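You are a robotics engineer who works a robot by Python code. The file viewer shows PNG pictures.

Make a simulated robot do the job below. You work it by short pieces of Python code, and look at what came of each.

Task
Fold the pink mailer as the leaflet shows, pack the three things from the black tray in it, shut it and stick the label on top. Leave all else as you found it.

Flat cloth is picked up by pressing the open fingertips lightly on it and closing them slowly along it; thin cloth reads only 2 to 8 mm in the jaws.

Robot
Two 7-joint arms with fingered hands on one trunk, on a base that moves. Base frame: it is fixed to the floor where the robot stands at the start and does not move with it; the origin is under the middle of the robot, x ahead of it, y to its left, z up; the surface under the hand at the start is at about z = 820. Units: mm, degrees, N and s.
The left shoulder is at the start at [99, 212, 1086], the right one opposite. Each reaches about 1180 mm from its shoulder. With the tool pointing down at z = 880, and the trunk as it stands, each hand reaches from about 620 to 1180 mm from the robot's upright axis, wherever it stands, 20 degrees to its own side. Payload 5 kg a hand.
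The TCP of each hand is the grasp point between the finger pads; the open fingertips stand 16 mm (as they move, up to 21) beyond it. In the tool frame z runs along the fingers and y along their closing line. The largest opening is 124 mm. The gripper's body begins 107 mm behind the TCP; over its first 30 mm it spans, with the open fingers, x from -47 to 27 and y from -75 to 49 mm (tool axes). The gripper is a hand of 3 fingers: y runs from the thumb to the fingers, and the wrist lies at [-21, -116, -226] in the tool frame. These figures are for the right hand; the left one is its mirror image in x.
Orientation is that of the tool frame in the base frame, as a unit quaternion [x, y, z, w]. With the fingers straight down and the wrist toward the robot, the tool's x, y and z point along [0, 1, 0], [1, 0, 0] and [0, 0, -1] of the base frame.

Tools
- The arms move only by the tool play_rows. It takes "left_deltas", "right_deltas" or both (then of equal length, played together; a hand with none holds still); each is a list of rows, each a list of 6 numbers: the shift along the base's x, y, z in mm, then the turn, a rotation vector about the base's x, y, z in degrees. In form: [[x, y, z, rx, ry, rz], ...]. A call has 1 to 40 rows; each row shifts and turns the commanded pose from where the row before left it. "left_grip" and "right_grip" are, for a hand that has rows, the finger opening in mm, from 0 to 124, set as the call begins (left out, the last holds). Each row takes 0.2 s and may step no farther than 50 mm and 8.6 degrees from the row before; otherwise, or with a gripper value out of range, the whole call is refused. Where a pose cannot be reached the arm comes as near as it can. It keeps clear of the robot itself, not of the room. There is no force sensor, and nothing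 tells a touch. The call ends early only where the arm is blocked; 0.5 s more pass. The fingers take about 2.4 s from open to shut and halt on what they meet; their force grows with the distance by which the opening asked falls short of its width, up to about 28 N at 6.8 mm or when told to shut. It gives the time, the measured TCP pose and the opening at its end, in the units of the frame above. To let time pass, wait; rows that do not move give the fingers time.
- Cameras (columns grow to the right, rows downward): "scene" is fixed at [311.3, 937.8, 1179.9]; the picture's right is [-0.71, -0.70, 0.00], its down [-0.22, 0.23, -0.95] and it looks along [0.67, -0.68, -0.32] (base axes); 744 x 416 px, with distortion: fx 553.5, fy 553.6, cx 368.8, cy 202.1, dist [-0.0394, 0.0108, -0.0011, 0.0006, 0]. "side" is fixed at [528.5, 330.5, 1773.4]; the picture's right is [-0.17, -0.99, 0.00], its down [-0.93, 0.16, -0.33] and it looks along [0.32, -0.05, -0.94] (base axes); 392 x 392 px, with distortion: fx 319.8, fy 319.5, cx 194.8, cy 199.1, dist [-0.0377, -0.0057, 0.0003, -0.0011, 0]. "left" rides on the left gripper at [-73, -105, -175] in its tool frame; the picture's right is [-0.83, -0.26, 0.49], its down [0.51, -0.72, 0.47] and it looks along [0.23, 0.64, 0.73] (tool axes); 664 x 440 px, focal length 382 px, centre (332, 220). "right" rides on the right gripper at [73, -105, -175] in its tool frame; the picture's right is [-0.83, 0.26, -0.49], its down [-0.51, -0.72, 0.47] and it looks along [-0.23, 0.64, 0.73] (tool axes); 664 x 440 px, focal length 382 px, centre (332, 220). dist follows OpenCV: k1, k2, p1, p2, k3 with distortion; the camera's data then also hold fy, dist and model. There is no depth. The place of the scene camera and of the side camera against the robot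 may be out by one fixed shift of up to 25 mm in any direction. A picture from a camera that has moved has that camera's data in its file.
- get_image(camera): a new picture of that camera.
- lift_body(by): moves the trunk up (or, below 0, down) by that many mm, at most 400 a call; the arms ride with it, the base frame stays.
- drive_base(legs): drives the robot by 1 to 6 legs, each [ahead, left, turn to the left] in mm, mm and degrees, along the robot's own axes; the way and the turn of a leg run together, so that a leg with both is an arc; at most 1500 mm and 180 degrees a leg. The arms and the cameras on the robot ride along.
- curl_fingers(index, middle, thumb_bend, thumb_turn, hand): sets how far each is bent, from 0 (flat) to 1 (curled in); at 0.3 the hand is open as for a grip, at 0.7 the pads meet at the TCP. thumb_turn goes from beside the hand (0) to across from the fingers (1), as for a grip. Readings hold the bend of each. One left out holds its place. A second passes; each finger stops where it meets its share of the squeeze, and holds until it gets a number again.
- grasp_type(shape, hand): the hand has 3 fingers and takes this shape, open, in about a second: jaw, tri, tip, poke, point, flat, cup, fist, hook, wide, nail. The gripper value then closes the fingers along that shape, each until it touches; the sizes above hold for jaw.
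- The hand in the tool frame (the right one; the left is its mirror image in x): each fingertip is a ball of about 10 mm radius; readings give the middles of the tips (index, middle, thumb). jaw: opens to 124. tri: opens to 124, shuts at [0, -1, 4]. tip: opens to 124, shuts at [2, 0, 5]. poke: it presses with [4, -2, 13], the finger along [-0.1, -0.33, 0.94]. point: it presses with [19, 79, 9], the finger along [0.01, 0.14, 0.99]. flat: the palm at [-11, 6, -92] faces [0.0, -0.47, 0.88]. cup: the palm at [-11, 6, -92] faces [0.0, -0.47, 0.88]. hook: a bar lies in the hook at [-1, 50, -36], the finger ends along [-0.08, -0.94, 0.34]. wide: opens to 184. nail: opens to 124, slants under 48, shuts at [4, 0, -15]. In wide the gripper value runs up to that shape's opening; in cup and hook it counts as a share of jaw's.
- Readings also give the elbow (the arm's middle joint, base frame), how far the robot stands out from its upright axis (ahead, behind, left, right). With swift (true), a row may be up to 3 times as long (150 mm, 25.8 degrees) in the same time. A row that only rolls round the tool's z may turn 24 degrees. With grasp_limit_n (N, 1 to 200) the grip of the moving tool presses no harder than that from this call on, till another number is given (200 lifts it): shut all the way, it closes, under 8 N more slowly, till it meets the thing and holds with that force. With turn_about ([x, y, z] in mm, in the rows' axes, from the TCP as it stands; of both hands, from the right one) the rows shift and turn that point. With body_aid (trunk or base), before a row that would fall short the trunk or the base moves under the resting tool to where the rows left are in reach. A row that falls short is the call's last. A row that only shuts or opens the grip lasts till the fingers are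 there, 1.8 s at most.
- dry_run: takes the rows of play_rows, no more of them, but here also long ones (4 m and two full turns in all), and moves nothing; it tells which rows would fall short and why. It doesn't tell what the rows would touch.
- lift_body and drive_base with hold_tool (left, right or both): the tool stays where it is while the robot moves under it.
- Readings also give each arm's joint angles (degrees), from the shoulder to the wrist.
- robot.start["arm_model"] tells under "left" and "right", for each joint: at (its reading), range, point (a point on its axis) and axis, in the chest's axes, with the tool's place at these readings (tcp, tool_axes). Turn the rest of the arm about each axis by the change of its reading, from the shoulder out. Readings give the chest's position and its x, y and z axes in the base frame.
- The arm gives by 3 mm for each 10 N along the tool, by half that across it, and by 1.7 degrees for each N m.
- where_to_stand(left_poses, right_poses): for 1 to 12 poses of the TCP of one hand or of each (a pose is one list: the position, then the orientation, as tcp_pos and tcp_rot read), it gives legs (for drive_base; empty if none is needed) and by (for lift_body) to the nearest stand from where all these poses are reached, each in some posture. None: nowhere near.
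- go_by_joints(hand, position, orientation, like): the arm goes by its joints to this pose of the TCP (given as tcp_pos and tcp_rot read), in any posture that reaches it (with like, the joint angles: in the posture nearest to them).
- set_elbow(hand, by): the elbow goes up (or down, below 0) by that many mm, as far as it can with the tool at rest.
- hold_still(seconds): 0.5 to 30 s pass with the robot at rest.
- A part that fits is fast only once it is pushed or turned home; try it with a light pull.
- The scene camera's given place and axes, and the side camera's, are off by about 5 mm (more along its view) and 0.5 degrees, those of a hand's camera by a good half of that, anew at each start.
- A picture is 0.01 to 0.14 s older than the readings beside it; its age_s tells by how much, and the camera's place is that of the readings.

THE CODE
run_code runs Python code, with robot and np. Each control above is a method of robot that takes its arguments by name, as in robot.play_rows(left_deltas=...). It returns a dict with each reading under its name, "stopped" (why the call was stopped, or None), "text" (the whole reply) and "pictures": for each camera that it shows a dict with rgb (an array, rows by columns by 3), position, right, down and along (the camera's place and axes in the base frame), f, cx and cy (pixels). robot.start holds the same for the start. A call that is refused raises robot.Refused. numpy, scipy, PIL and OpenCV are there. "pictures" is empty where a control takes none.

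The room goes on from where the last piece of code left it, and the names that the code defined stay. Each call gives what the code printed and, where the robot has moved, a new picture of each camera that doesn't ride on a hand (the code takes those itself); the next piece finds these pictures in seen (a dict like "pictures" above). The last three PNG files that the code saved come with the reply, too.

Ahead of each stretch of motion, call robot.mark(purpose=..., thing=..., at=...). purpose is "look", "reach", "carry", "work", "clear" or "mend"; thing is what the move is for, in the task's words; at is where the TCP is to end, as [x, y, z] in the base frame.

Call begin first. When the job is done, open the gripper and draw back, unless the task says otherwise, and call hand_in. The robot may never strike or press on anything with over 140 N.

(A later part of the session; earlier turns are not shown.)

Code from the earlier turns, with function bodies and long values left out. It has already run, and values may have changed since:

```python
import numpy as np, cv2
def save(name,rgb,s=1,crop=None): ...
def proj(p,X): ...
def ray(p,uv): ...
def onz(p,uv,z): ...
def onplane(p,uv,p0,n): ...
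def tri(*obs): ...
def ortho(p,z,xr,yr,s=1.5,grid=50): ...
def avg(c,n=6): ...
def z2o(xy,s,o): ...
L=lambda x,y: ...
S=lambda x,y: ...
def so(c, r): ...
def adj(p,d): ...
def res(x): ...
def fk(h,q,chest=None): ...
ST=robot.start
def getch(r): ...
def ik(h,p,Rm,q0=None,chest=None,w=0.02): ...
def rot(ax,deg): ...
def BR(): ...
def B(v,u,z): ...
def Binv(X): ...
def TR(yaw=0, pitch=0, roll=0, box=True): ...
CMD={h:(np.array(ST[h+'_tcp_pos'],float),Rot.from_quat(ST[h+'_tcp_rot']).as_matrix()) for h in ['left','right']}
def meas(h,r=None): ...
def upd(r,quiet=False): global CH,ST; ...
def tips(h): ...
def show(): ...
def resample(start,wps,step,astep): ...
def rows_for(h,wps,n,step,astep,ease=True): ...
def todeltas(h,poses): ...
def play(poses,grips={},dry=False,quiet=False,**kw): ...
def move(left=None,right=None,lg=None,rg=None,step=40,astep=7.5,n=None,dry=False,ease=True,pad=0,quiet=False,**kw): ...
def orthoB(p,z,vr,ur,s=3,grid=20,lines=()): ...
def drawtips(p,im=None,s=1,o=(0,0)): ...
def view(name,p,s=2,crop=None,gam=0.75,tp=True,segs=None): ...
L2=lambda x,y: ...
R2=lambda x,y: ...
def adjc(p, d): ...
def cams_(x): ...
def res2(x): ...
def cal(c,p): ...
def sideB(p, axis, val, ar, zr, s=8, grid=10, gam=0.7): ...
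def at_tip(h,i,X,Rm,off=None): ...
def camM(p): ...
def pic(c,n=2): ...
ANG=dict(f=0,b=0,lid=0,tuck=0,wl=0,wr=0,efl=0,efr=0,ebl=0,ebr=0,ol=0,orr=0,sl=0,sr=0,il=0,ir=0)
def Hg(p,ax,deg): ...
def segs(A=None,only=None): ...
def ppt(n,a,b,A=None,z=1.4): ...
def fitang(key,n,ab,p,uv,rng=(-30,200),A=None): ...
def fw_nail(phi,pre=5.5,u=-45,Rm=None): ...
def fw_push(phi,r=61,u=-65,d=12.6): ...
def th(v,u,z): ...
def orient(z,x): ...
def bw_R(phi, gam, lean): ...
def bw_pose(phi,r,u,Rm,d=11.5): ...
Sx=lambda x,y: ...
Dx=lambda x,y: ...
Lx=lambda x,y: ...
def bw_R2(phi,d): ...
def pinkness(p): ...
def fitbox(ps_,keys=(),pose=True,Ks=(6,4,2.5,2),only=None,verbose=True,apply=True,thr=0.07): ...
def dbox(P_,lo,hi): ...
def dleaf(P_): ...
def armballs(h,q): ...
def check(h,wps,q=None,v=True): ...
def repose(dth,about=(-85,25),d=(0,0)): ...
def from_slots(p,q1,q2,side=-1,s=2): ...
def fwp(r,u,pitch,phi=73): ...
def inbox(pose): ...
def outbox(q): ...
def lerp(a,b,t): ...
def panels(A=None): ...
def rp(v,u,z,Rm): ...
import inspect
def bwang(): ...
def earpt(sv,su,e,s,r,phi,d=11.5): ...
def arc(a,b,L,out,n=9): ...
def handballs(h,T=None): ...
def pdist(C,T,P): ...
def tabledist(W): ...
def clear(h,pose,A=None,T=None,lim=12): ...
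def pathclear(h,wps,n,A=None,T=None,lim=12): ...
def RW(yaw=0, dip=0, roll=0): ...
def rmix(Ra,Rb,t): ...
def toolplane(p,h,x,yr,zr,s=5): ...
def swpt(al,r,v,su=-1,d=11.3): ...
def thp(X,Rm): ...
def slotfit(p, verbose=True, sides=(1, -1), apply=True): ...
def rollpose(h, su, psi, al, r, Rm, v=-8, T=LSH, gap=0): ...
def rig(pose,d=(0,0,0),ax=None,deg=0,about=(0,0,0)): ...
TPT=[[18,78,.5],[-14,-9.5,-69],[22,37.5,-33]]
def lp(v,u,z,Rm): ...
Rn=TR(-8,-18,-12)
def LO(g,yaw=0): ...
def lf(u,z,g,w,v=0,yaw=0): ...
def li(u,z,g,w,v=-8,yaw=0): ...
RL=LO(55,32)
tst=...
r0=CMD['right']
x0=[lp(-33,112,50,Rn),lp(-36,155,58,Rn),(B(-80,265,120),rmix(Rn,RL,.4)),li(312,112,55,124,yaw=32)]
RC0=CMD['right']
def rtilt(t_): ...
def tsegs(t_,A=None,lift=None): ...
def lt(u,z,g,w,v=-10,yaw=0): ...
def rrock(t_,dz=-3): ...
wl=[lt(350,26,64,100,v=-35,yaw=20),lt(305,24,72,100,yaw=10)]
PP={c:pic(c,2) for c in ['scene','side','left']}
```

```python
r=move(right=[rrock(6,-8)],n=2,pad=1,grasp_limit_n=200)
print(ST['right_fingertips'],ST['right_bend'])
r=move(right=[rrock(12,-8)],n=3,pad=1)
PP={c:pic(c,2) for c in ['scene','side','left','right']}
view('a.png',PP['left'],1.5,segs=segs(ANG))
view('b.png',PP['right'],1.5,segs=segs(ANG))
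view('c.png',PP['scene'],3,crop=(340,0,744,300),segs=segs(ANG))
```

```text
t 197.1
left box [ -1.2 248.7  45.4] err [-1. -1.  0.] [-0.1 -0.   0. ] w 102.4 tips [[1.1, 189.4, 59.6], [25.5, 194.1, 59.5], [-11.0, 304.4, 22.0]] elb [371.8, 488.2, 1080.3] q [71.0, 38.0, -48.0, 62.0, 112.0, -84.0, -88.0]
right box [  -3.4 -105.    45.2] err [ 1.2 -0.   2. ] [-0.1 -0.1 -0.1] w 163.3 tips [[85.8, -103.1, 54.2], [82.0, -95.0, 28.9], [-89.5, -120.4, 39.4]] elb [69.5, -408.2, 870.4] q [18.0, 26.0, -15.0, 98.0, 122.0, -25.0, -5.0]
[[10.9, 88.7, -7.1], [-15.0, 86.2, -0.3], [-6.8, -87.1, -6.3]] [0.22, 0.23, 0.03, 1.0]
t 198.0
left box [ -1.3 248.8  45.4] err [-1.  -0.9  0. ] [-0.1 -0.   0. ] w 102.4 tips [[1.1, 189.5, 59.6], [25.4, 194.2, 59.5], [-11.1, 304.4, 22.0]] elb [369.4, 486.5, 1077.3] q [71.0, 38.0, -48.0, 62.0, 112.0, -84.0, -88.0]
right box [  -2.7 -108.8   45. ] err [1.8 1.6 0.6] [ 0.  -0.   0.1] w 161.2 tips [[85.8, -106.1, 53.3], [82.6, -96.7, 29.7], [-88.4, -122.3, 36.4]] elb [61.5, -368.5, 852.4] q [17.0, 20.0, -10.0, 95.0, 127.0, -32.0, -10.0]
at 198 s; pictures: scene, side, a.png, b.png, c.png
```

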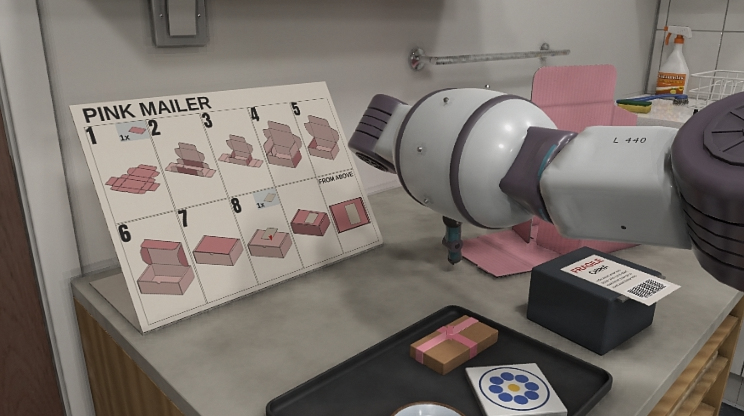

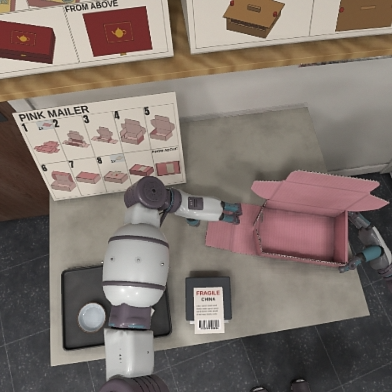

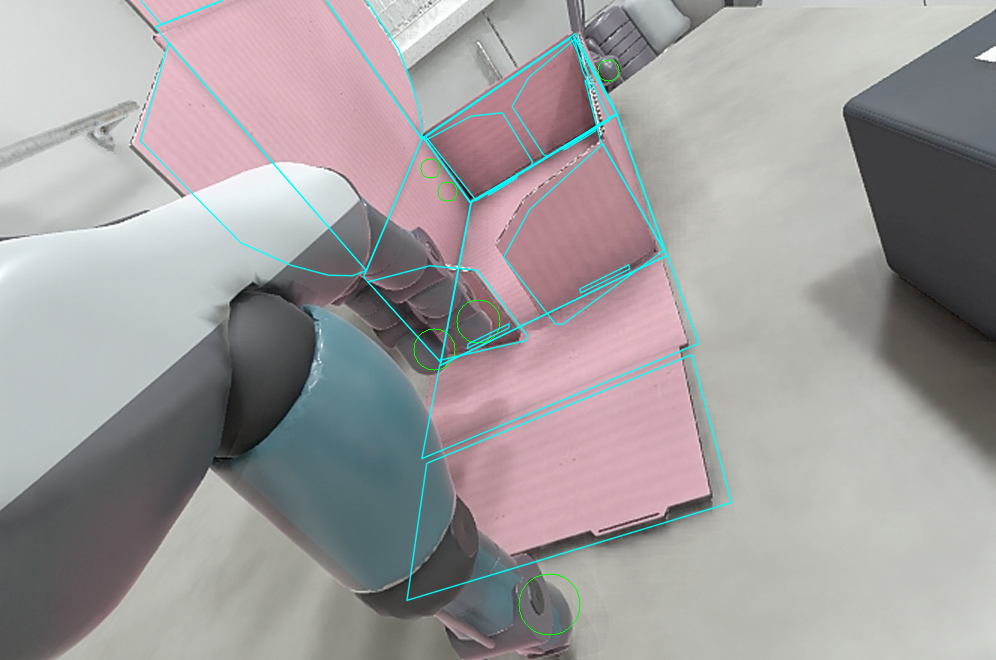

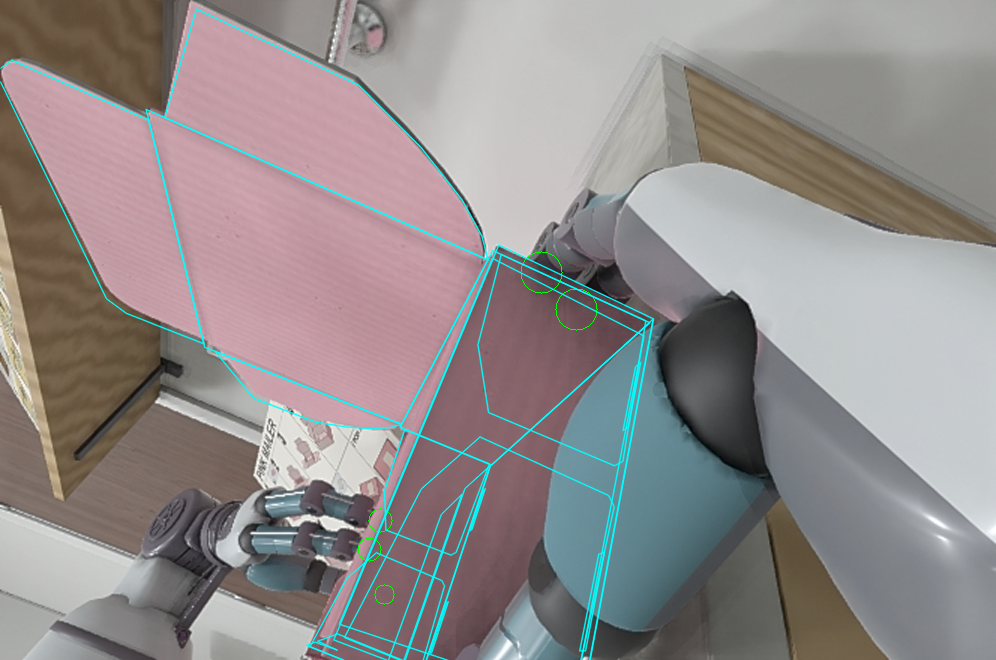

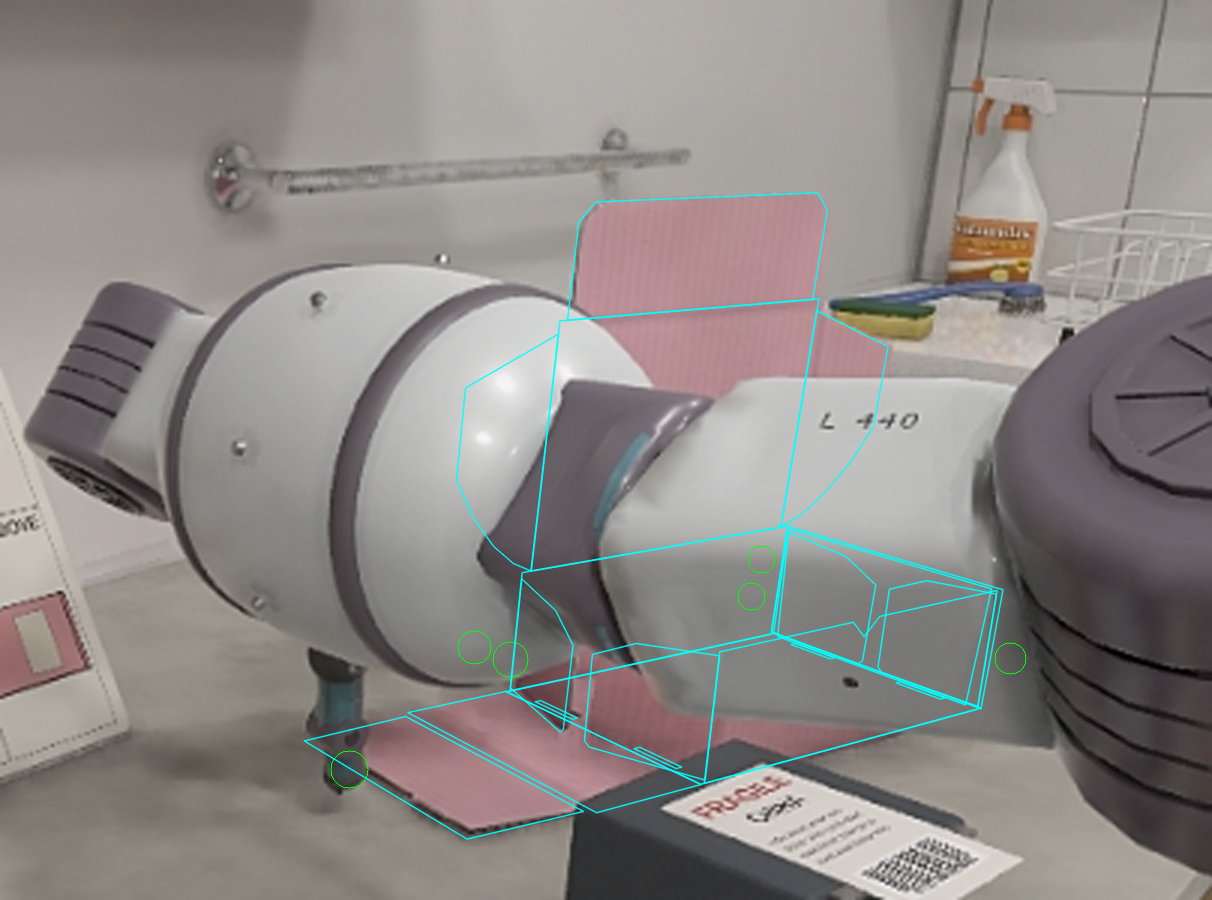

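```python
rc=CMD['right']; RT=TR(0,0,0)
y0=[rig(rc,(3,-35,4)),(B(-5,-190,62),rmix(rc[1],RT,.12)),(B(-40,-200,105),rmix(rc[1],RT,.45)),(B(-70,-130,138),rmix(rc[1],RT,.8)),(B(-78,-40,125),RT),(B(-79,-5,104),RT)]
check('right',y0+[(B(-79,-5,42),RT),rig((B(-79,-5,42),RT),(0,0,0),[1,0,0],21,(0,-119,0))])
for k,ps in enumerate(rows_for('right',y0,18,40,7.5,True)):
    w_=184 if k<4 else max(50,184-(k-3)*10.4); zz=-19 if w_>170 else -8 if w_>140 else 4
    c=clear('right',ps,None,[[9,10+w_/2,zz],[-16,10+w_/2,zz],[0,-10-w_/2,zz]])
    if c: print(k,Binv(ps[0]).round(0),c)
print(move(right=y0,dry=True,n=18)['stopped'])
```

```text
[  -2. -145.   48.] [ 15.  22.  -7.  96. 128. -34. -10.] err 0.0 elb [  49. -385.  860.] {}
[  -5. -190.   62.] [ 13.  36. -11. 104. 122. -24.  -0.] err 0.0 elb [  38. -487.  915.] {}
[ -40. -200.  105.] [ 12.  28.   2. 126.  50. -56.  49.] err 0.0 elb [  28. -438.  885.] {}
[ -70. -130.  138.] [ 34.  23. -21. 135.  14. -98.  58.] err 0.0 elb [ 189. -388.  883.] {}
[-78. -40. 125.] [  44.    8.  -37.  123.  -10. -115.   48.] err 0.0 elb [ 270. -258.  883.] {}
[-79.  -5. 104.] [  44.    6.  -39.  119.  -12. -112.   50.] err 0.0 elb [ 271. -238.  881.] {}
[-79.  -5.  42.] [  40.    8.  -41.  116.  -13. -105.   53.] err 0.0 elb [ 239. -252.  867.] {}
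[-79. -28.  80.] [ 32.  11. -29. 126.  -1. -92.  57.] err 0.0 elb [ 175. -284.  849.] {}
every row is in reach
right fingertips at the last pose, as now bent (base frame): [[700.0, 3.0, 930.0], [691.0, -21.0, 924.0], [527.0, 38.0, 929.0]]
None
at 198 s; pictures: scene, side
```

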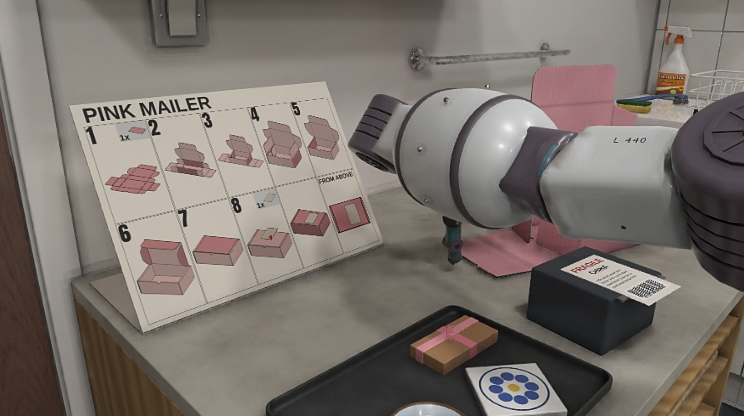

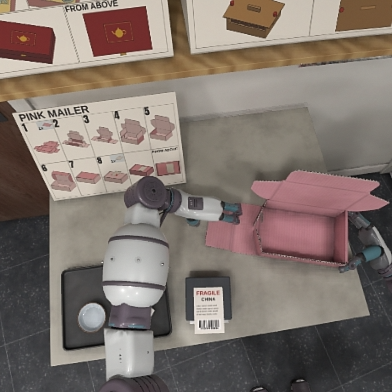

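```python
robot.mark(purpose='mend',thing='pink mailer: regrip at the front wall',at=B(-79,-5,42).tolist())
r=move(right=[rig(rc,(1,-1,2))],rg=184,n=3,quiet=True)
r=move(right=y0[:2],n=4,quiet=True)
r=move(right=y0[2:],left=[lt(350,26,64,112,v=-35,yaw=20),li(296,104,55,124,yaw=32)],rg=48,lg=124,n=15)
PP={c:pic(c,2) for c in ['scene','side','left','right']}
ANG.update(b=84,f=84,efl=72,ebl=72)
x=fitbox([PP['scene'],PP['side'],PP['left']],keys=['b','f'],only=['base','b','lid','tuck','wl','ol','il','f'],apply=False)
view('a.png',PP['left'],1.5,segs=segs(ANG))
view('b.png',PP['right'],1.5,segs=segs(ANG))
view('c.png',PP['side'],5,crop=(140,120,392,310),segs=segs(ANG))
```

```text
t 204.4
left box [-33.4 352.9  66.5] err [0.  0.2 0.1] [ 0.2 -0.2  0.3] w 123.0 tips [[-8.1, 298.7, 101.4], [12.9, 308.9, 103.3], [-64.9, 403.1, 22.9]] elb [284.9, 543.3, 1058.1] q [58.0, 46.0, -33.0, 63.0, 127.0, -74.0, -89.0]
right box [-76.2  -4.7 103.6] err [ 2.8  0.3 -0.4] [-0.3 -0.  -0.3] w 48.0 tips [[-42.7, 4.0, 98.8], [-42.9, -19.4, 98.3], [-111.7, -4.2, 100.4]] elb [349.2, -330.3, 949.0] q [57.0, 18.0, -54.0, 118.0, 6.0, -114.0, 70.0]
fit d [-0.36 -3.16 -0.51] {'b': 90.8, 'f': 86.6} n 431 med 0.6
at 204 s; pictures: scene, side, a.png, b.png, c.png
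```

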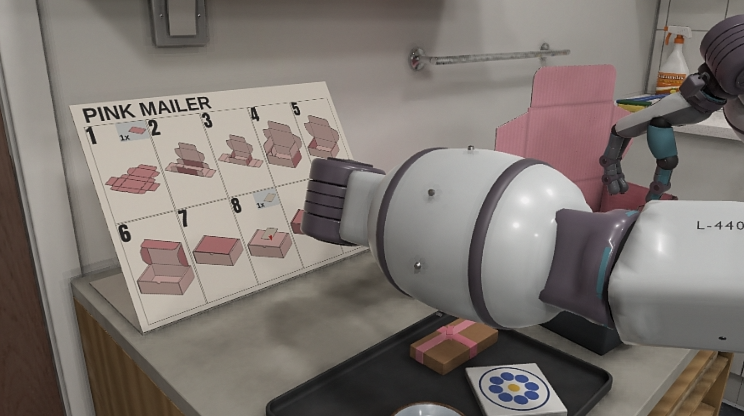

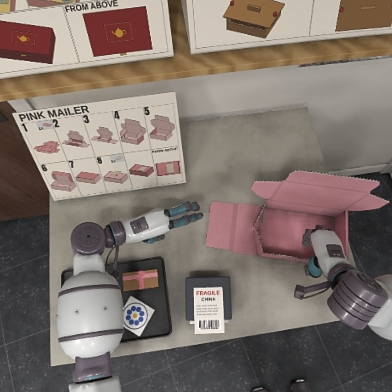

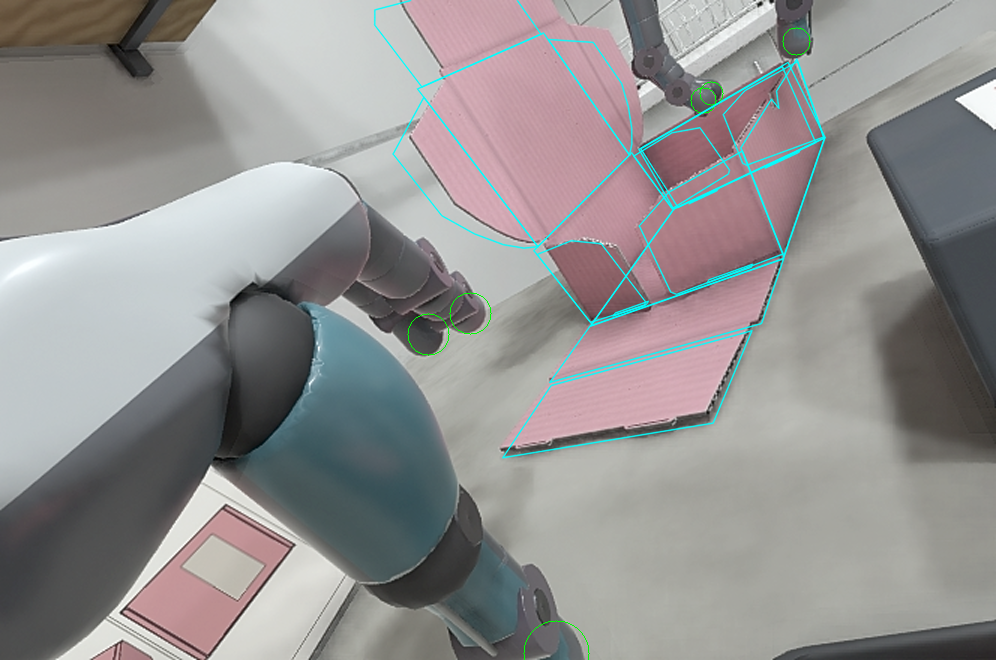

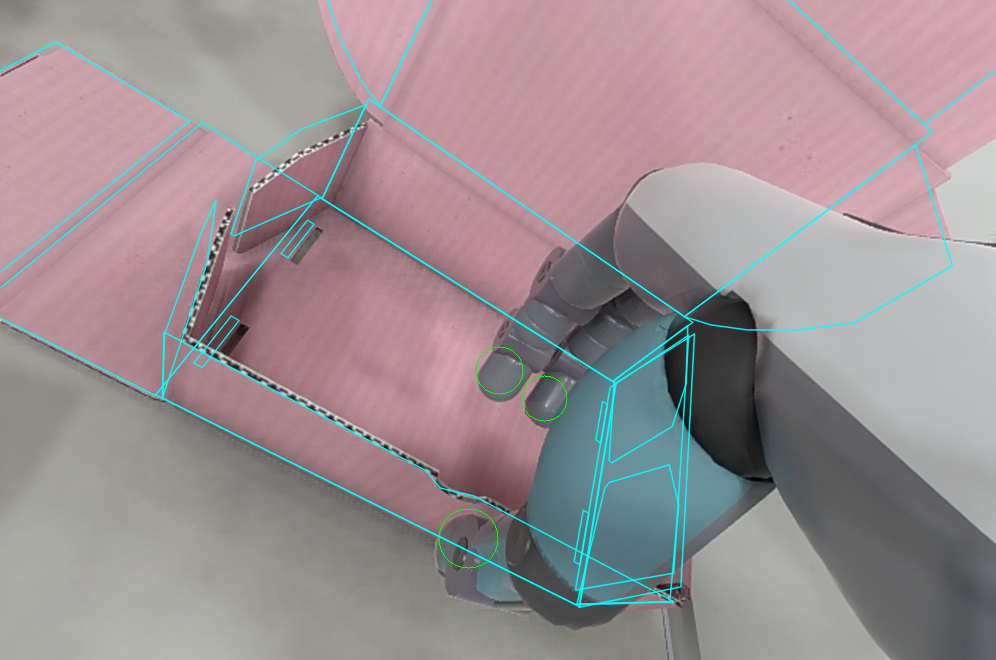

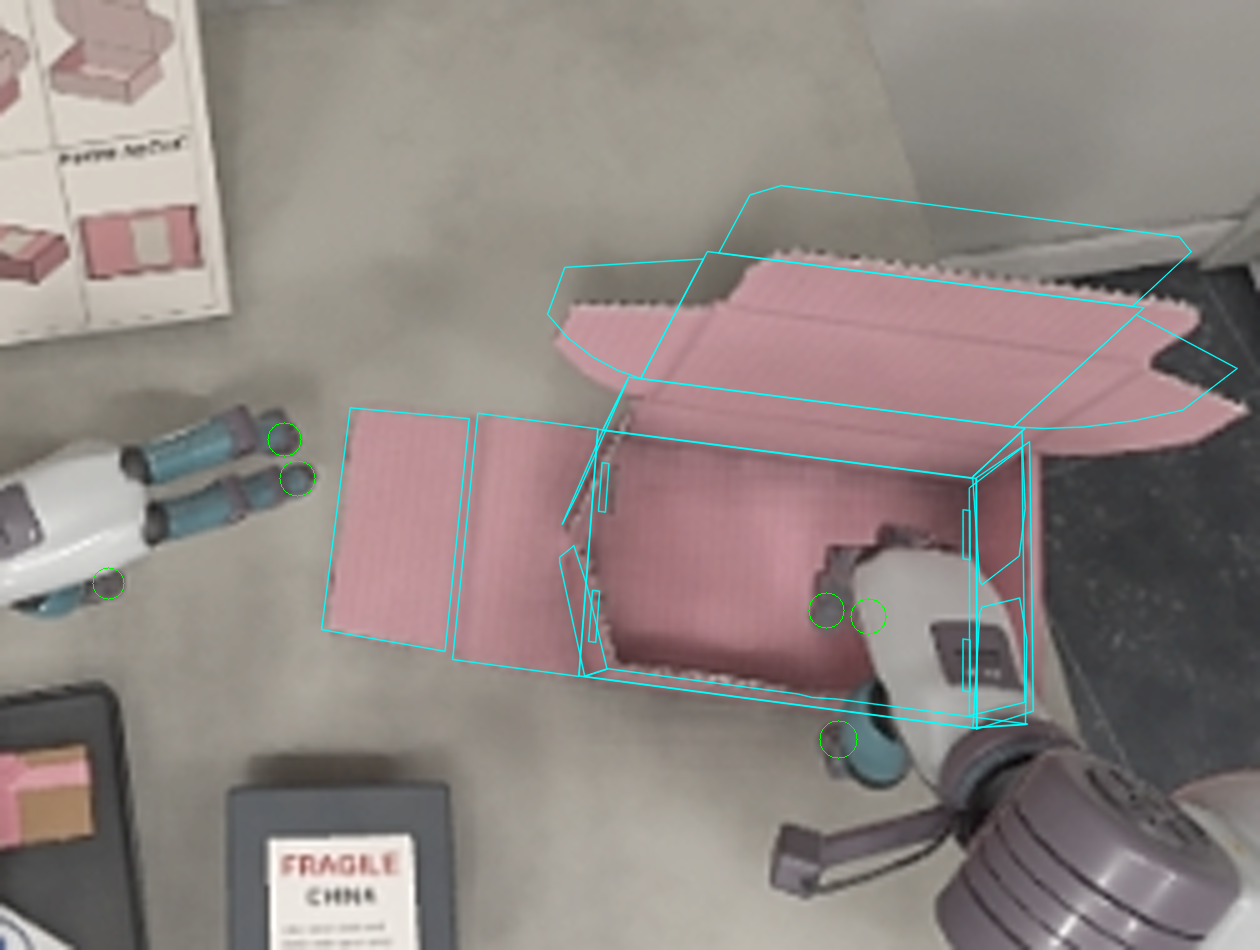

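```python
repose(-0.3,about=(0,0),d=(0.5,-5.5)); ANG.update(b=90.8,f=87,efl=68)
G0=(B(-82.5,0,42),TR(0,0,0))
robot.mark(purpose='reach',thing='pink mailer: front wall',at=G0[0].tolist())
r=move(right=[(B(-82.5,0,80),G0[1]),G0],rg=22,n=4,quiet=True)
r=move(right=[G0],rg=0,n=1,grasp_limit_n=200)
def gt(t_,dz=0): return rig(G0,(0,0,dz),[1,0,0],t_,(0,-120,0))
robot.mark(purpose='work',thing='pink mailer: tip the left end up',at=gt(21)[0].tolist())
r=move(right=[gt(7),gt(14),gt(21)],n=6)
PP={c:pic(c,2) for c in ['scene','side','left']}
view('a.png',PP['left'],1.5,segs=tsegs(21,lift=0))
view('b.png',PP['side'],5,crop=(140,120,392,310),segs=tsegs(21,lift=0))
view('c.png',PP['scene'],3,crop=(340,0,744,300),segs=tsegs(21,lift=0))
```

```text
t 207.0
left box [-35.8 358.1  66. ] err [-0.   0.1 -0.4] [ 0.2 -0.2  0.2] w 123.0 tips [[-10.4, 304.0, 100.9], [10.6, 314.2, 102.9], [-67.4, 408.2, 22.4]] elb [286.1, 545.0, 1055.4] q [58.0, 47.0, -34.0, 63.0, 128.0, -74.0, -90.0]
right box [-80.3   1.   42.6] err [2.2 1.  0.6] [-0.1 -0.1  0.2] w 0.1 tips [[-73.4, 9.3, 37.4], [-71.6, -14.2, 38.0], [-91.5, 1.0, 39.8]] elb [319.6, -341.7, 934.2] q [54.0, 19.0, -57.0, 116.0, 3.0, -107.0, 72.0]
t 208.6
left box [-35.9 358.1  66.4] err [-0.1  0.1  0. ] [ 0.2 -0.3  0.3] w 123.0 tips [[-10.4, 304.0, 101.3], [10.6, 314.3, 103.3], [-67.6, 408.1, 22.8]] elb [287.0, 543.3, 1054.5] q [59.0, 47.0, -34.0, 63.0, 128.0, -74.0, -89.0]
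right box [-78.6 -24.5  81.7] err [ 3.9 -1.5 -0.5] [-0.3 -0.2  0.3] w 0.1 tips [[-71.7, -14.9, 79.8], [-70.5, -37.1, 72.1], [-88.4, -23.9, 78.6]] elb [257.4, -411.2, 920.3] q [45.0, 27.0, -46.0, 126.0, 9.0, -91.0, 79.0]
at 209 s; pictures: scene, side, a.png, b.png, c.png
```

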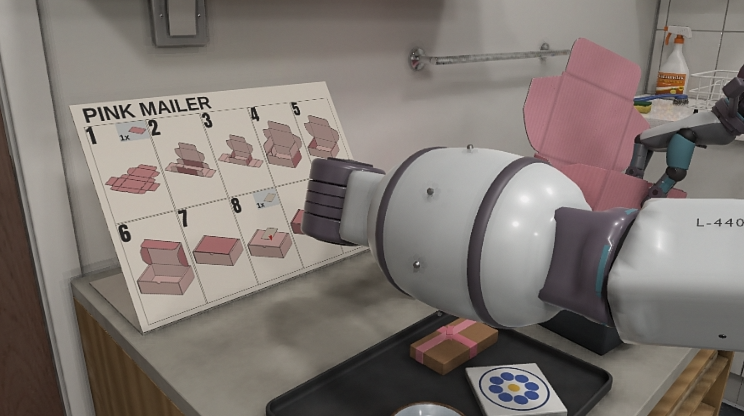

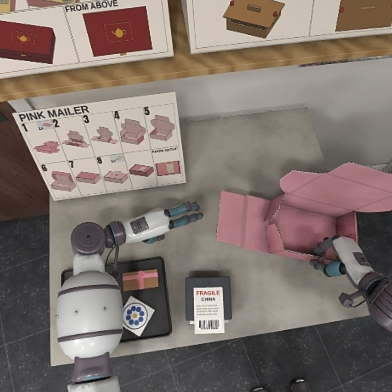

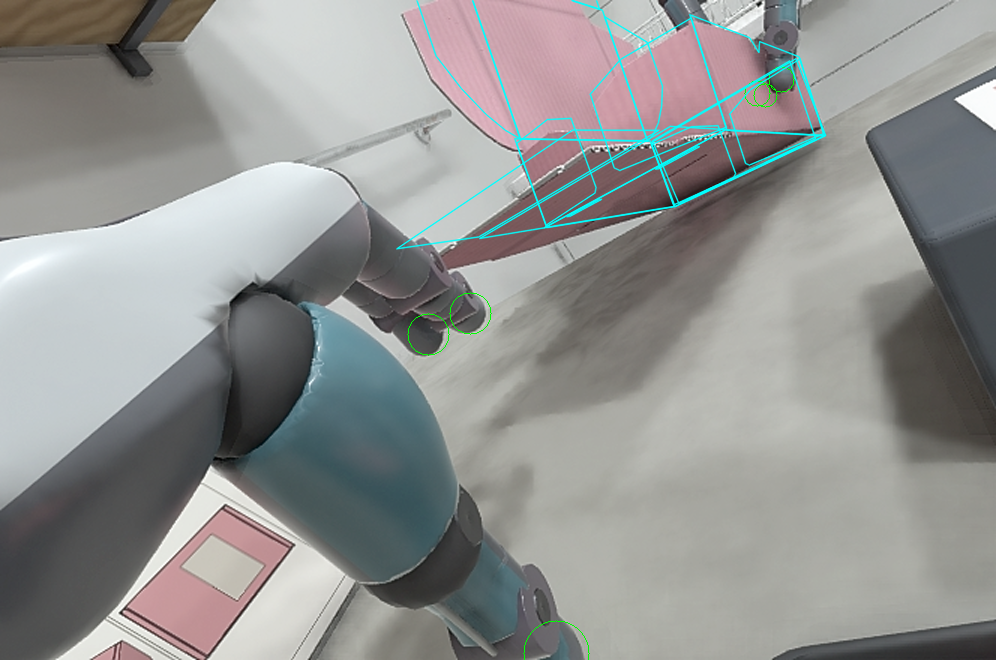

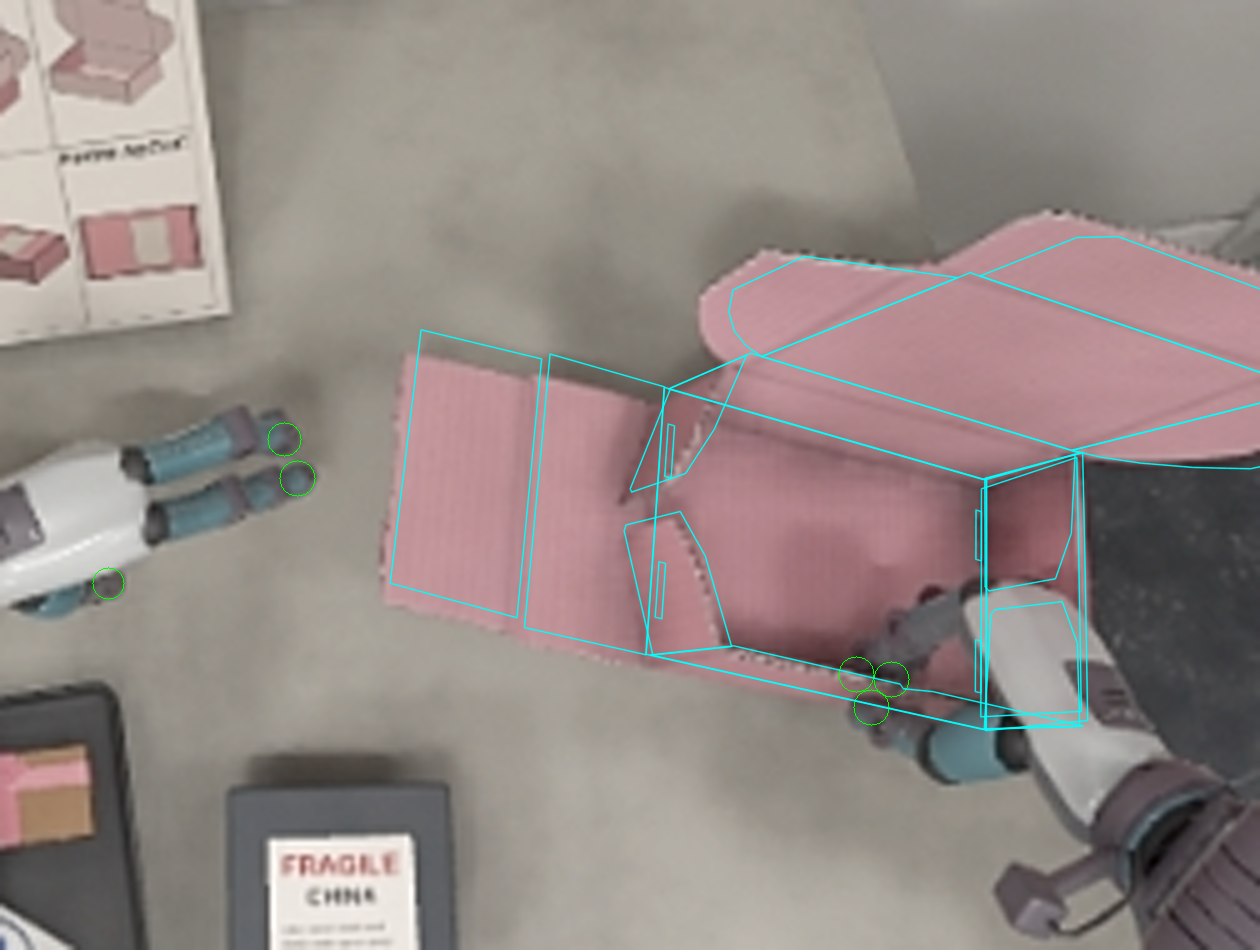

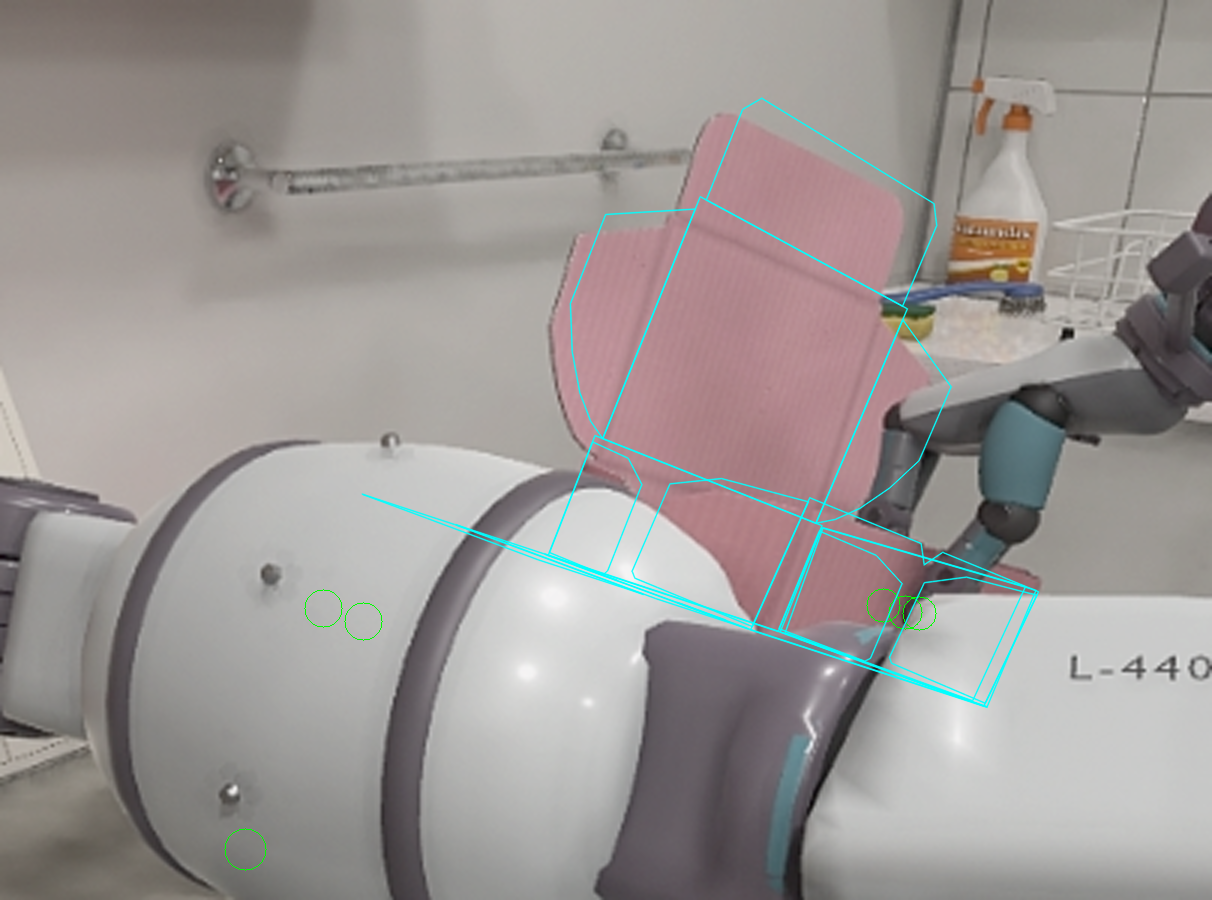

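```python
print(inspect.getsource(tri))
def zz(xy,s,o=(0,0)): return (np.array(xy)+.5)/s-.5+o
X1=tri([PP['left'],PP['side']],[zz((592,148),1.5),zz((385,598),5,(140,120))]); print(X1 if not isinstance(X1,tuple) else (Binv(X1[0]),X1[1:]))
print(Binv(np.array(X1[0] if isinstance(X1,tuple) else X1)))
for z in (110,120,130): print(z,Binv(onz(PP['side'],zz((408,355),5,(140,120)),820+z)).round(0),Binv(onz(PP['left'],zz((450,248),1.5),820+z)).round(0))
```

```text
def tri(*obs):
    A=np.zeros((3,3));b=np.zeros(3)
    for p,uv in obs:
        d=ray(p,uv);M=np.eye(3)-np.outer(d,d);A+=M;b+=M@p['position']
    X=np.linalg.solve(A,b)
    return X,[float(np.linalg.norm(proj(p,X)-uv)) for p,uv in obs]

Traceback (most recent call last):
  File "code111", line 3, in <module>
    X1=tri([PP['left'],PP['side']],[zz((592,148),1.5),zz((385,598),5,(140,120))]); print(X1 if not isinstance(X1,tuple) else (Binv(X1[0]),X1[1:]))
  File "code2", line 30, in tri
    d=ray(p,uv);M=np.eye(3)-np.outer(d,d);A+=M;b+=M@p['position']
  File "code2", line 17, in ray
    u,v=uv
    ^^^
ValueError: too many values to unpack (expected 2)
at 209 s; pictures: none, as the robot has not moved
```

```python
X1,e=tri((PP['left'],zz((592,148),1.5)),(PP['side'],zz((385,598),5,(140,120)))); print(Binv(X1).round(1),e)
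for z in (105,115,125): print(z,Binv(onz(PP['side'],zz((408,355),5,(140,120)),820+z)).round(0),Binv(onz(PP['left'],zz((450,248),1.5),820+z)).round(0))
```

```text
[-76.2 249.3 131.2] [1.2685520272892759, 0.27710922280396344]
105 [ 69. 252. 105.] [243.  41. 105.]
115 [ 66. 252. 115.] [142. 140. 115.]
125 [ 62. 252. 125.] [ 41. 240. 125.]
at 209 s; pictures: none, as the robot has not moved
```

```python
robot.mark(purpose='reach',thing='pink mailer: left side panel',at=li(250,98,55,124,yaw=32)[0].tolist())
r=move(left=[li(270,98,55,124,yaw=32),li(250,98,55,124,yaw=32)],n=3,quiet=True)
KF=[(21,250,98,32,0),(13,246.5,101,30,0),(6,233,106,27,-1),(0,202,112,22,-2.5),(0,166,128,15,-2.5),(0,131,136,8,-2.5)]
def key(KF,s):
    K=np.array(KF,float); i=min(int(s),len(K)-2); return K[i]+(K[i+1]-K[i])*(s-i)
ss=[.4,.9,1.4,1.85,2.25,2.6,2.95,3.35,3.75,4.15,4.5,4.8,5]
PL=[];PR=[]
for s in ss:
    t_,u_,z_,y_,dz=key(KF,s); PL.append(li(u_,z_,55,124,yaw=y_)); PR.append(gt(t_,dz))
robot.mark(purpose='work',thing='pink mailer: raise the left side wall',at=PL[-1][0].tolist())
r=play({'left':PL,'right':PR},{'left':None,'right':None},False,False)
PP={c:pic(c,2) for c in ['scene','side','left','right']}
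ANG.update(ol=90,efl=90,ebl=90)
view('a.png',PP['left'],1.5,segs=segs(ANG))
view('b.png',PP['right'],1.5,segs=segs(ANG))
view('c.png',PP['side'],5,crop=(140,120,392,310),segs=segs(ANG))
```

```text
t 212.7
left box [ -9.1 193.5  98.7] err [-1.   0.4  0.3] [-0.1 -0.1  0.2] w 123.8 tips [[-9.0, 131.6, 136.5], [15.3, 135.0, 136.5], [-17.5, 252.0, 54.9]] elb [360.7, 475.6, 1050.8] q [67.0, 36.0, -42.0, 65.0, 124.0, -86.0, -88.0]
right box [-80.2  -0.1  41.1] err [ 2.3 -0.1  1.6] [-0.3 -0.  -0.1] w 0.1 tips [[-73.2, 8.2, 35.9], [-72.9, -15.7, 36.6], [-90.0, -0.6, 38.0]] elb [322.5, -341.3, 929.9] q [54.0, 19.0, -56.0, 116.0, 3.0, -107.0, 73.0]
at 213 s; pictures: scene, side, a.png, b.png, c.png
```

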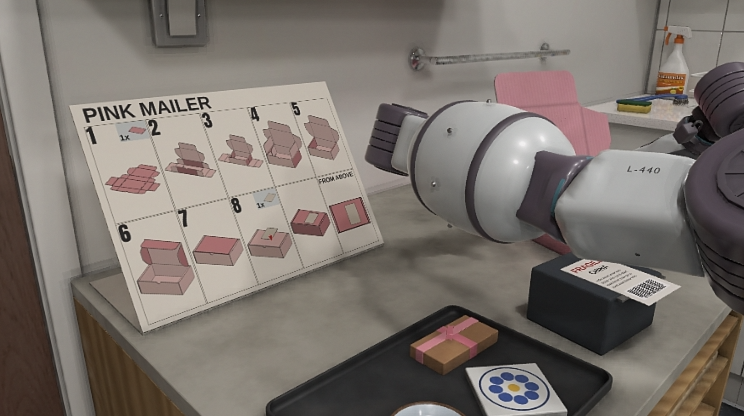

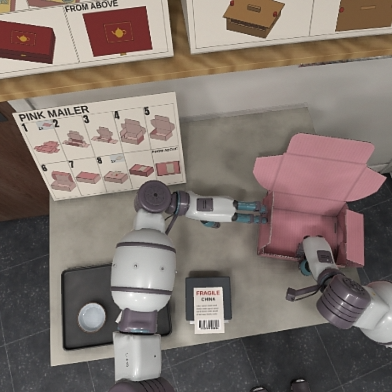

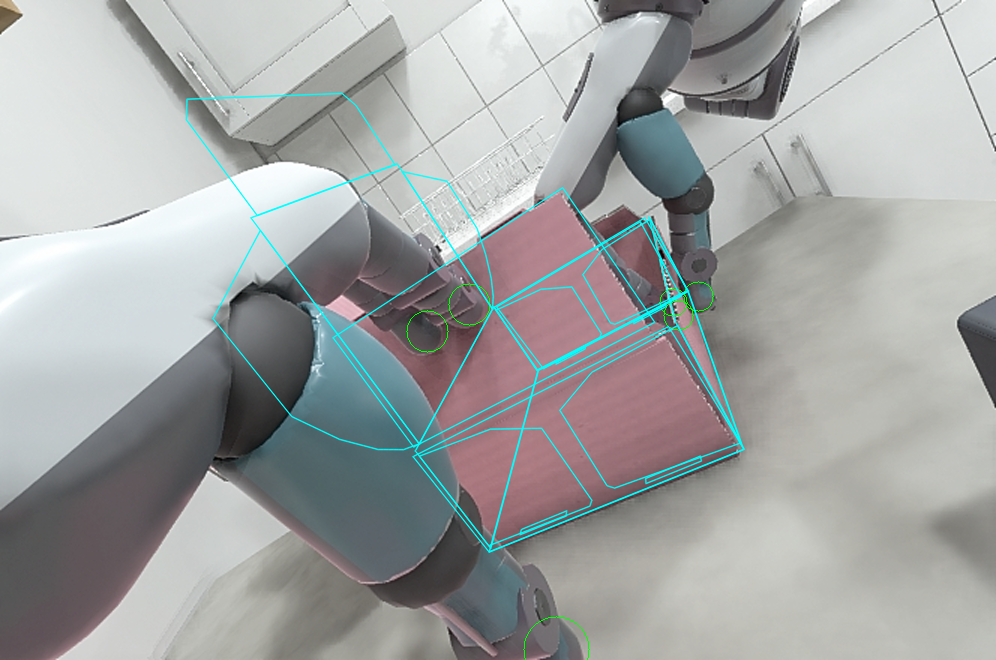

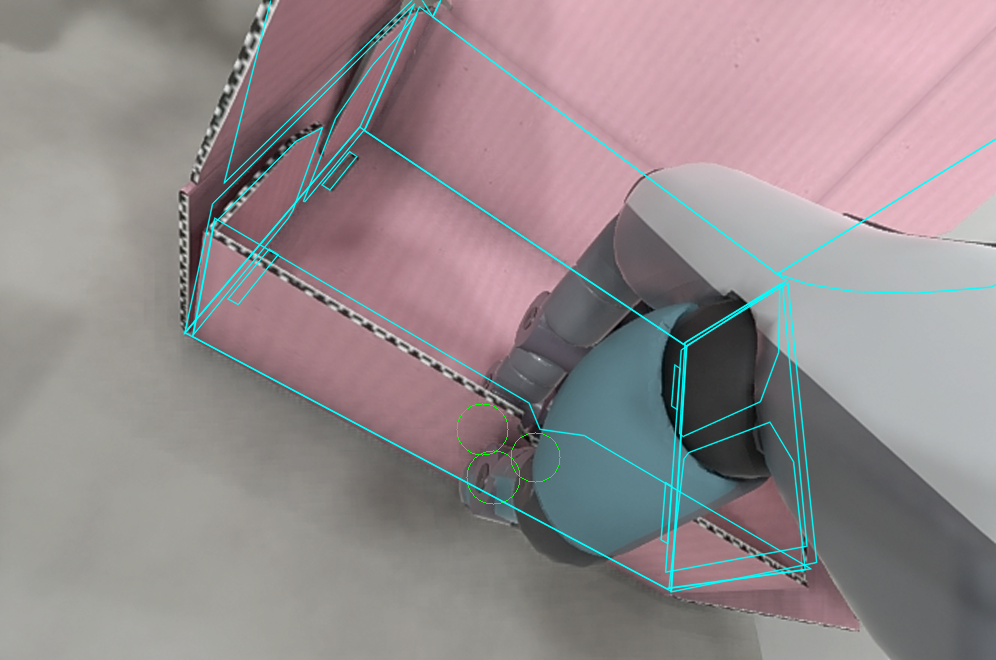

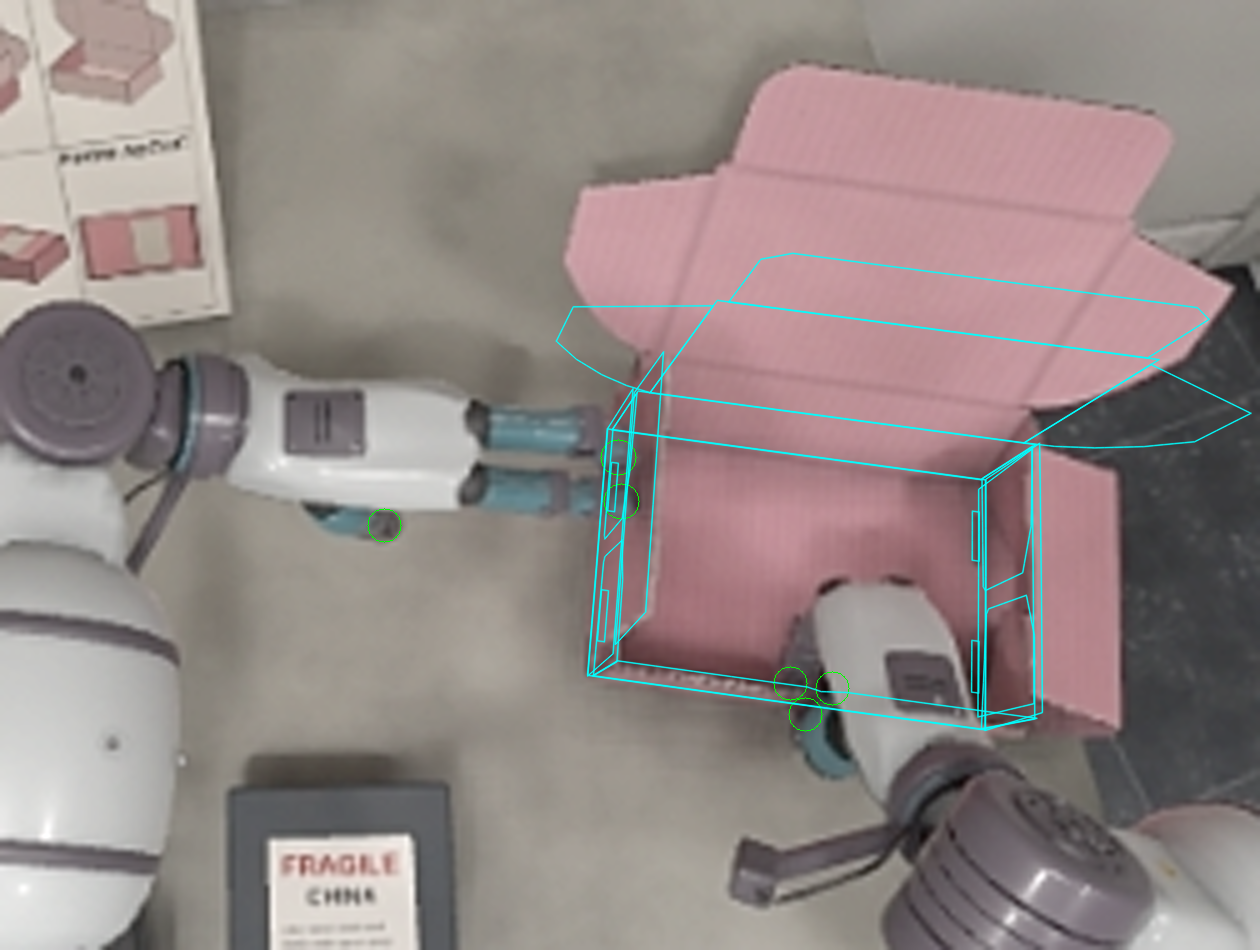

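```python
ANG.update(b=65,f=84,ol=86,efl=87,ebl=87,orr=50,sr=48,ir=48,efr=85,ebr=80,lid=1)
x=fitbox([PP['scene'],PP['side']],keys=['b','lid'],pose=False,only=['b','lid','tuck','wl','wr'],apply=False)
view('c.png',PP['side'],6,crop=(230,120,392,290),segs=segs(ANG))
WID=[[8.5,101,-18.7],[-15.8,101.5,-17.7],[1.9,-104,-19.8]]
THL=np.array([-1.9,-104.1,-19.8]); IXL=np.array([-8.5,101.1,-18.7])
def LW(yaw,dip,roll=0): return BR()@rot([0,0,1],-yaw)@rot([1,0,0],dip)@rot([0,1,0],-roll)@np.array([[0,0,-1],[1,0,0],[0,-1,0]],float).T
print((BR().T@LW(8,30,3)).round(2))
def thl(X,Rm): return at_tip('left',2,X,Rm,off=THL)
for dip in (25,32):
    print('dip',dip)
    ws=[thl((-60,265,50),LW(8,dip)),thl((-62,180,44),LW(8,dip)),thl((-64,131,42),LW(8,dip)),thl((-84,127,42),LW(5,dip)),thl((-100,116,42),LW(2,dip)),thl((-108,112,42),LW(1,dip))]
    check('left',ws)
    for ps,(al,b_) in zip(ws,[(45,65),(48,65),(88,65),(88,68),(85,78),(82,86)]):
        print(Binv(ps[0]+ps[1]@IXL).round(0),clear('left',ps,{'ol':al,'b':b_,'sl':15,'il':15},WID,lim=8))
```

```text
fit d [ 0.  0. -0.] {'b': 74.6, 'lid': -7.1} n 177 med 1.04
[[ 0.12  0.99 -0.12]
 [ 0.49 -0.16 -0.86]
 [-0.86  0.05 -0.5 ]]
dip 25
[ 41. 234.  40.] [ 67.  36. -50.  53. 130. -66. -20.] err 0.0 elb [ 358.  475. 1047.] {'tray': (25, 5)}
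[ 39. 149.  34.] [ 63.  37. -51.  65. 128. -56. -15.] err 0.0 elb [ 340.  477. 1028.] {'table': (37, 10), 'label': (-5, 4), 'tray': (16, 4)}
[ 37. 100.  32.] [ 62.  36. -53.  70. 126. -51. -12.] err 0.0 elb [ 335.  473. 1020.] {'table': (35, 10), 'label': (-19, 4), 'tray': (15, 4)}
[ 18. 101.  32.] [ 59.  39. -53.  76. 125. -46.  -9.] err 0.0 elb [ 311.  496. 1019.] {'table': (35, 10), 'label': (-18, 4), 'tray': (12, 4)}
[ 3. 95. 32.] [ 57.  42. -53.  81. 124. -41.  -7.] err 0.0 elb [ 292.  513. 1019.] {'table': (35, 10), 'label': (-18, 5), 'tray': (12, 4)}
[-4. 93. 32.] [ 56.  43. -53.  84. 124. -39.  -6.] err 0.0 elb [ 284.  520. 1020.] {'table': (35, 10), 'label': (-18, 5), 'tray': (12, 4)}
[143. 233.  56.] {}
[141. 148.  50.] {'ol': ('th8', 6)}
[139.  99.  48.] {'wl': ('ix3', 5), 'efl': ('th8', 3), 'ol': ('th8', 0)}
[120. 105.  48.] {'f': ('th8', 0), 'b': ('ix6', 8), 'wl': ('ix5', 7), 'efl': ('th8', 1), 'ebl': ('ix6', 8), 'ol': ('th8', -2)}
[105. 105.  48.] {'f': ('th8', 7), 'b': ('ix7', 3), 'efl': ('th8', 7), 'ebl': ('ix7', 3)}
[ 97. 105.  48.] {'b': ('ix7', 3), 'ebl': ('ix7', 3), 'ol': ('ix5', 2)}
dip 32
[ 41. 235.  38.] [ 67.  39. -51.  58. 125. -62. -19.] err 0.0 elb [ 353.  490. 1056.] {}
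[ 39. 150.  32.] [ 64.  39. -54.  69. 122. -53. -12.] err 0.0 elb [ 339.  490. 1040.] {'label': (11, 4), 'tray': (36, 4)}
[ 37. 101.  30.] [ 64.  38. -56.  74. 119. -48.  -8.] err 0.0 elb [ 337.  485. 1033.] {'label': (0, 4), 'tray': (35, 4)}
[ 18. 102.  30.] [ 61.  41. -56.  79. 118. -43.  -5.] err 0.0 elb [ 315.  508. 1035.] {'label': (2, 4), 'tray': (33, 4)}
[ 3. 97. 30.] [ 60.  44. -57.  85. 116. -38.  -1.] err 0.0 elb [ 298.  525. 1037.] {'label': (3, 5), 'tray': (34, 4)}
[-4. 94. 30.] [ 59.  45. -57.  87. 116. -36.   0.] err 0.0 elb [ 291.  532. 1039.] {'label': (3, 5), 'tray': (34, 4)}
[143. 232.  55.] {}
[141. 147.  49.] {'ol': ('th8', 6)}
[139.  98.  47.] {'wl': ('ix3', -2), 'efl': ('th8', 3), 'ol': ('th8', 0)}
[120. 105.  47.] {'f': ('th8', 0), 'b': ('ix6', 5), 'wl': ('ix5', 3), 'efl': ('th8', 1), 'ebl': ('ix6', 5), 'ol': ('th8', -2)}
[105. 104.  47.] {'f': ('th8', 7), 'b': ('ix6', 2), 'wl': ('ix5', 6), 'efl': ('th8', 7), 'ebl': ('ix6', 2)}
[ 97. 104.  47.] {'b': ('ix6', 2), 'wl': ('ix5', 7), 'ebl': ('ix6', 2), 'ol': ('ix5', -1), 'il': ('ix4', 5)}
at 213 s; pictures: c.png
```

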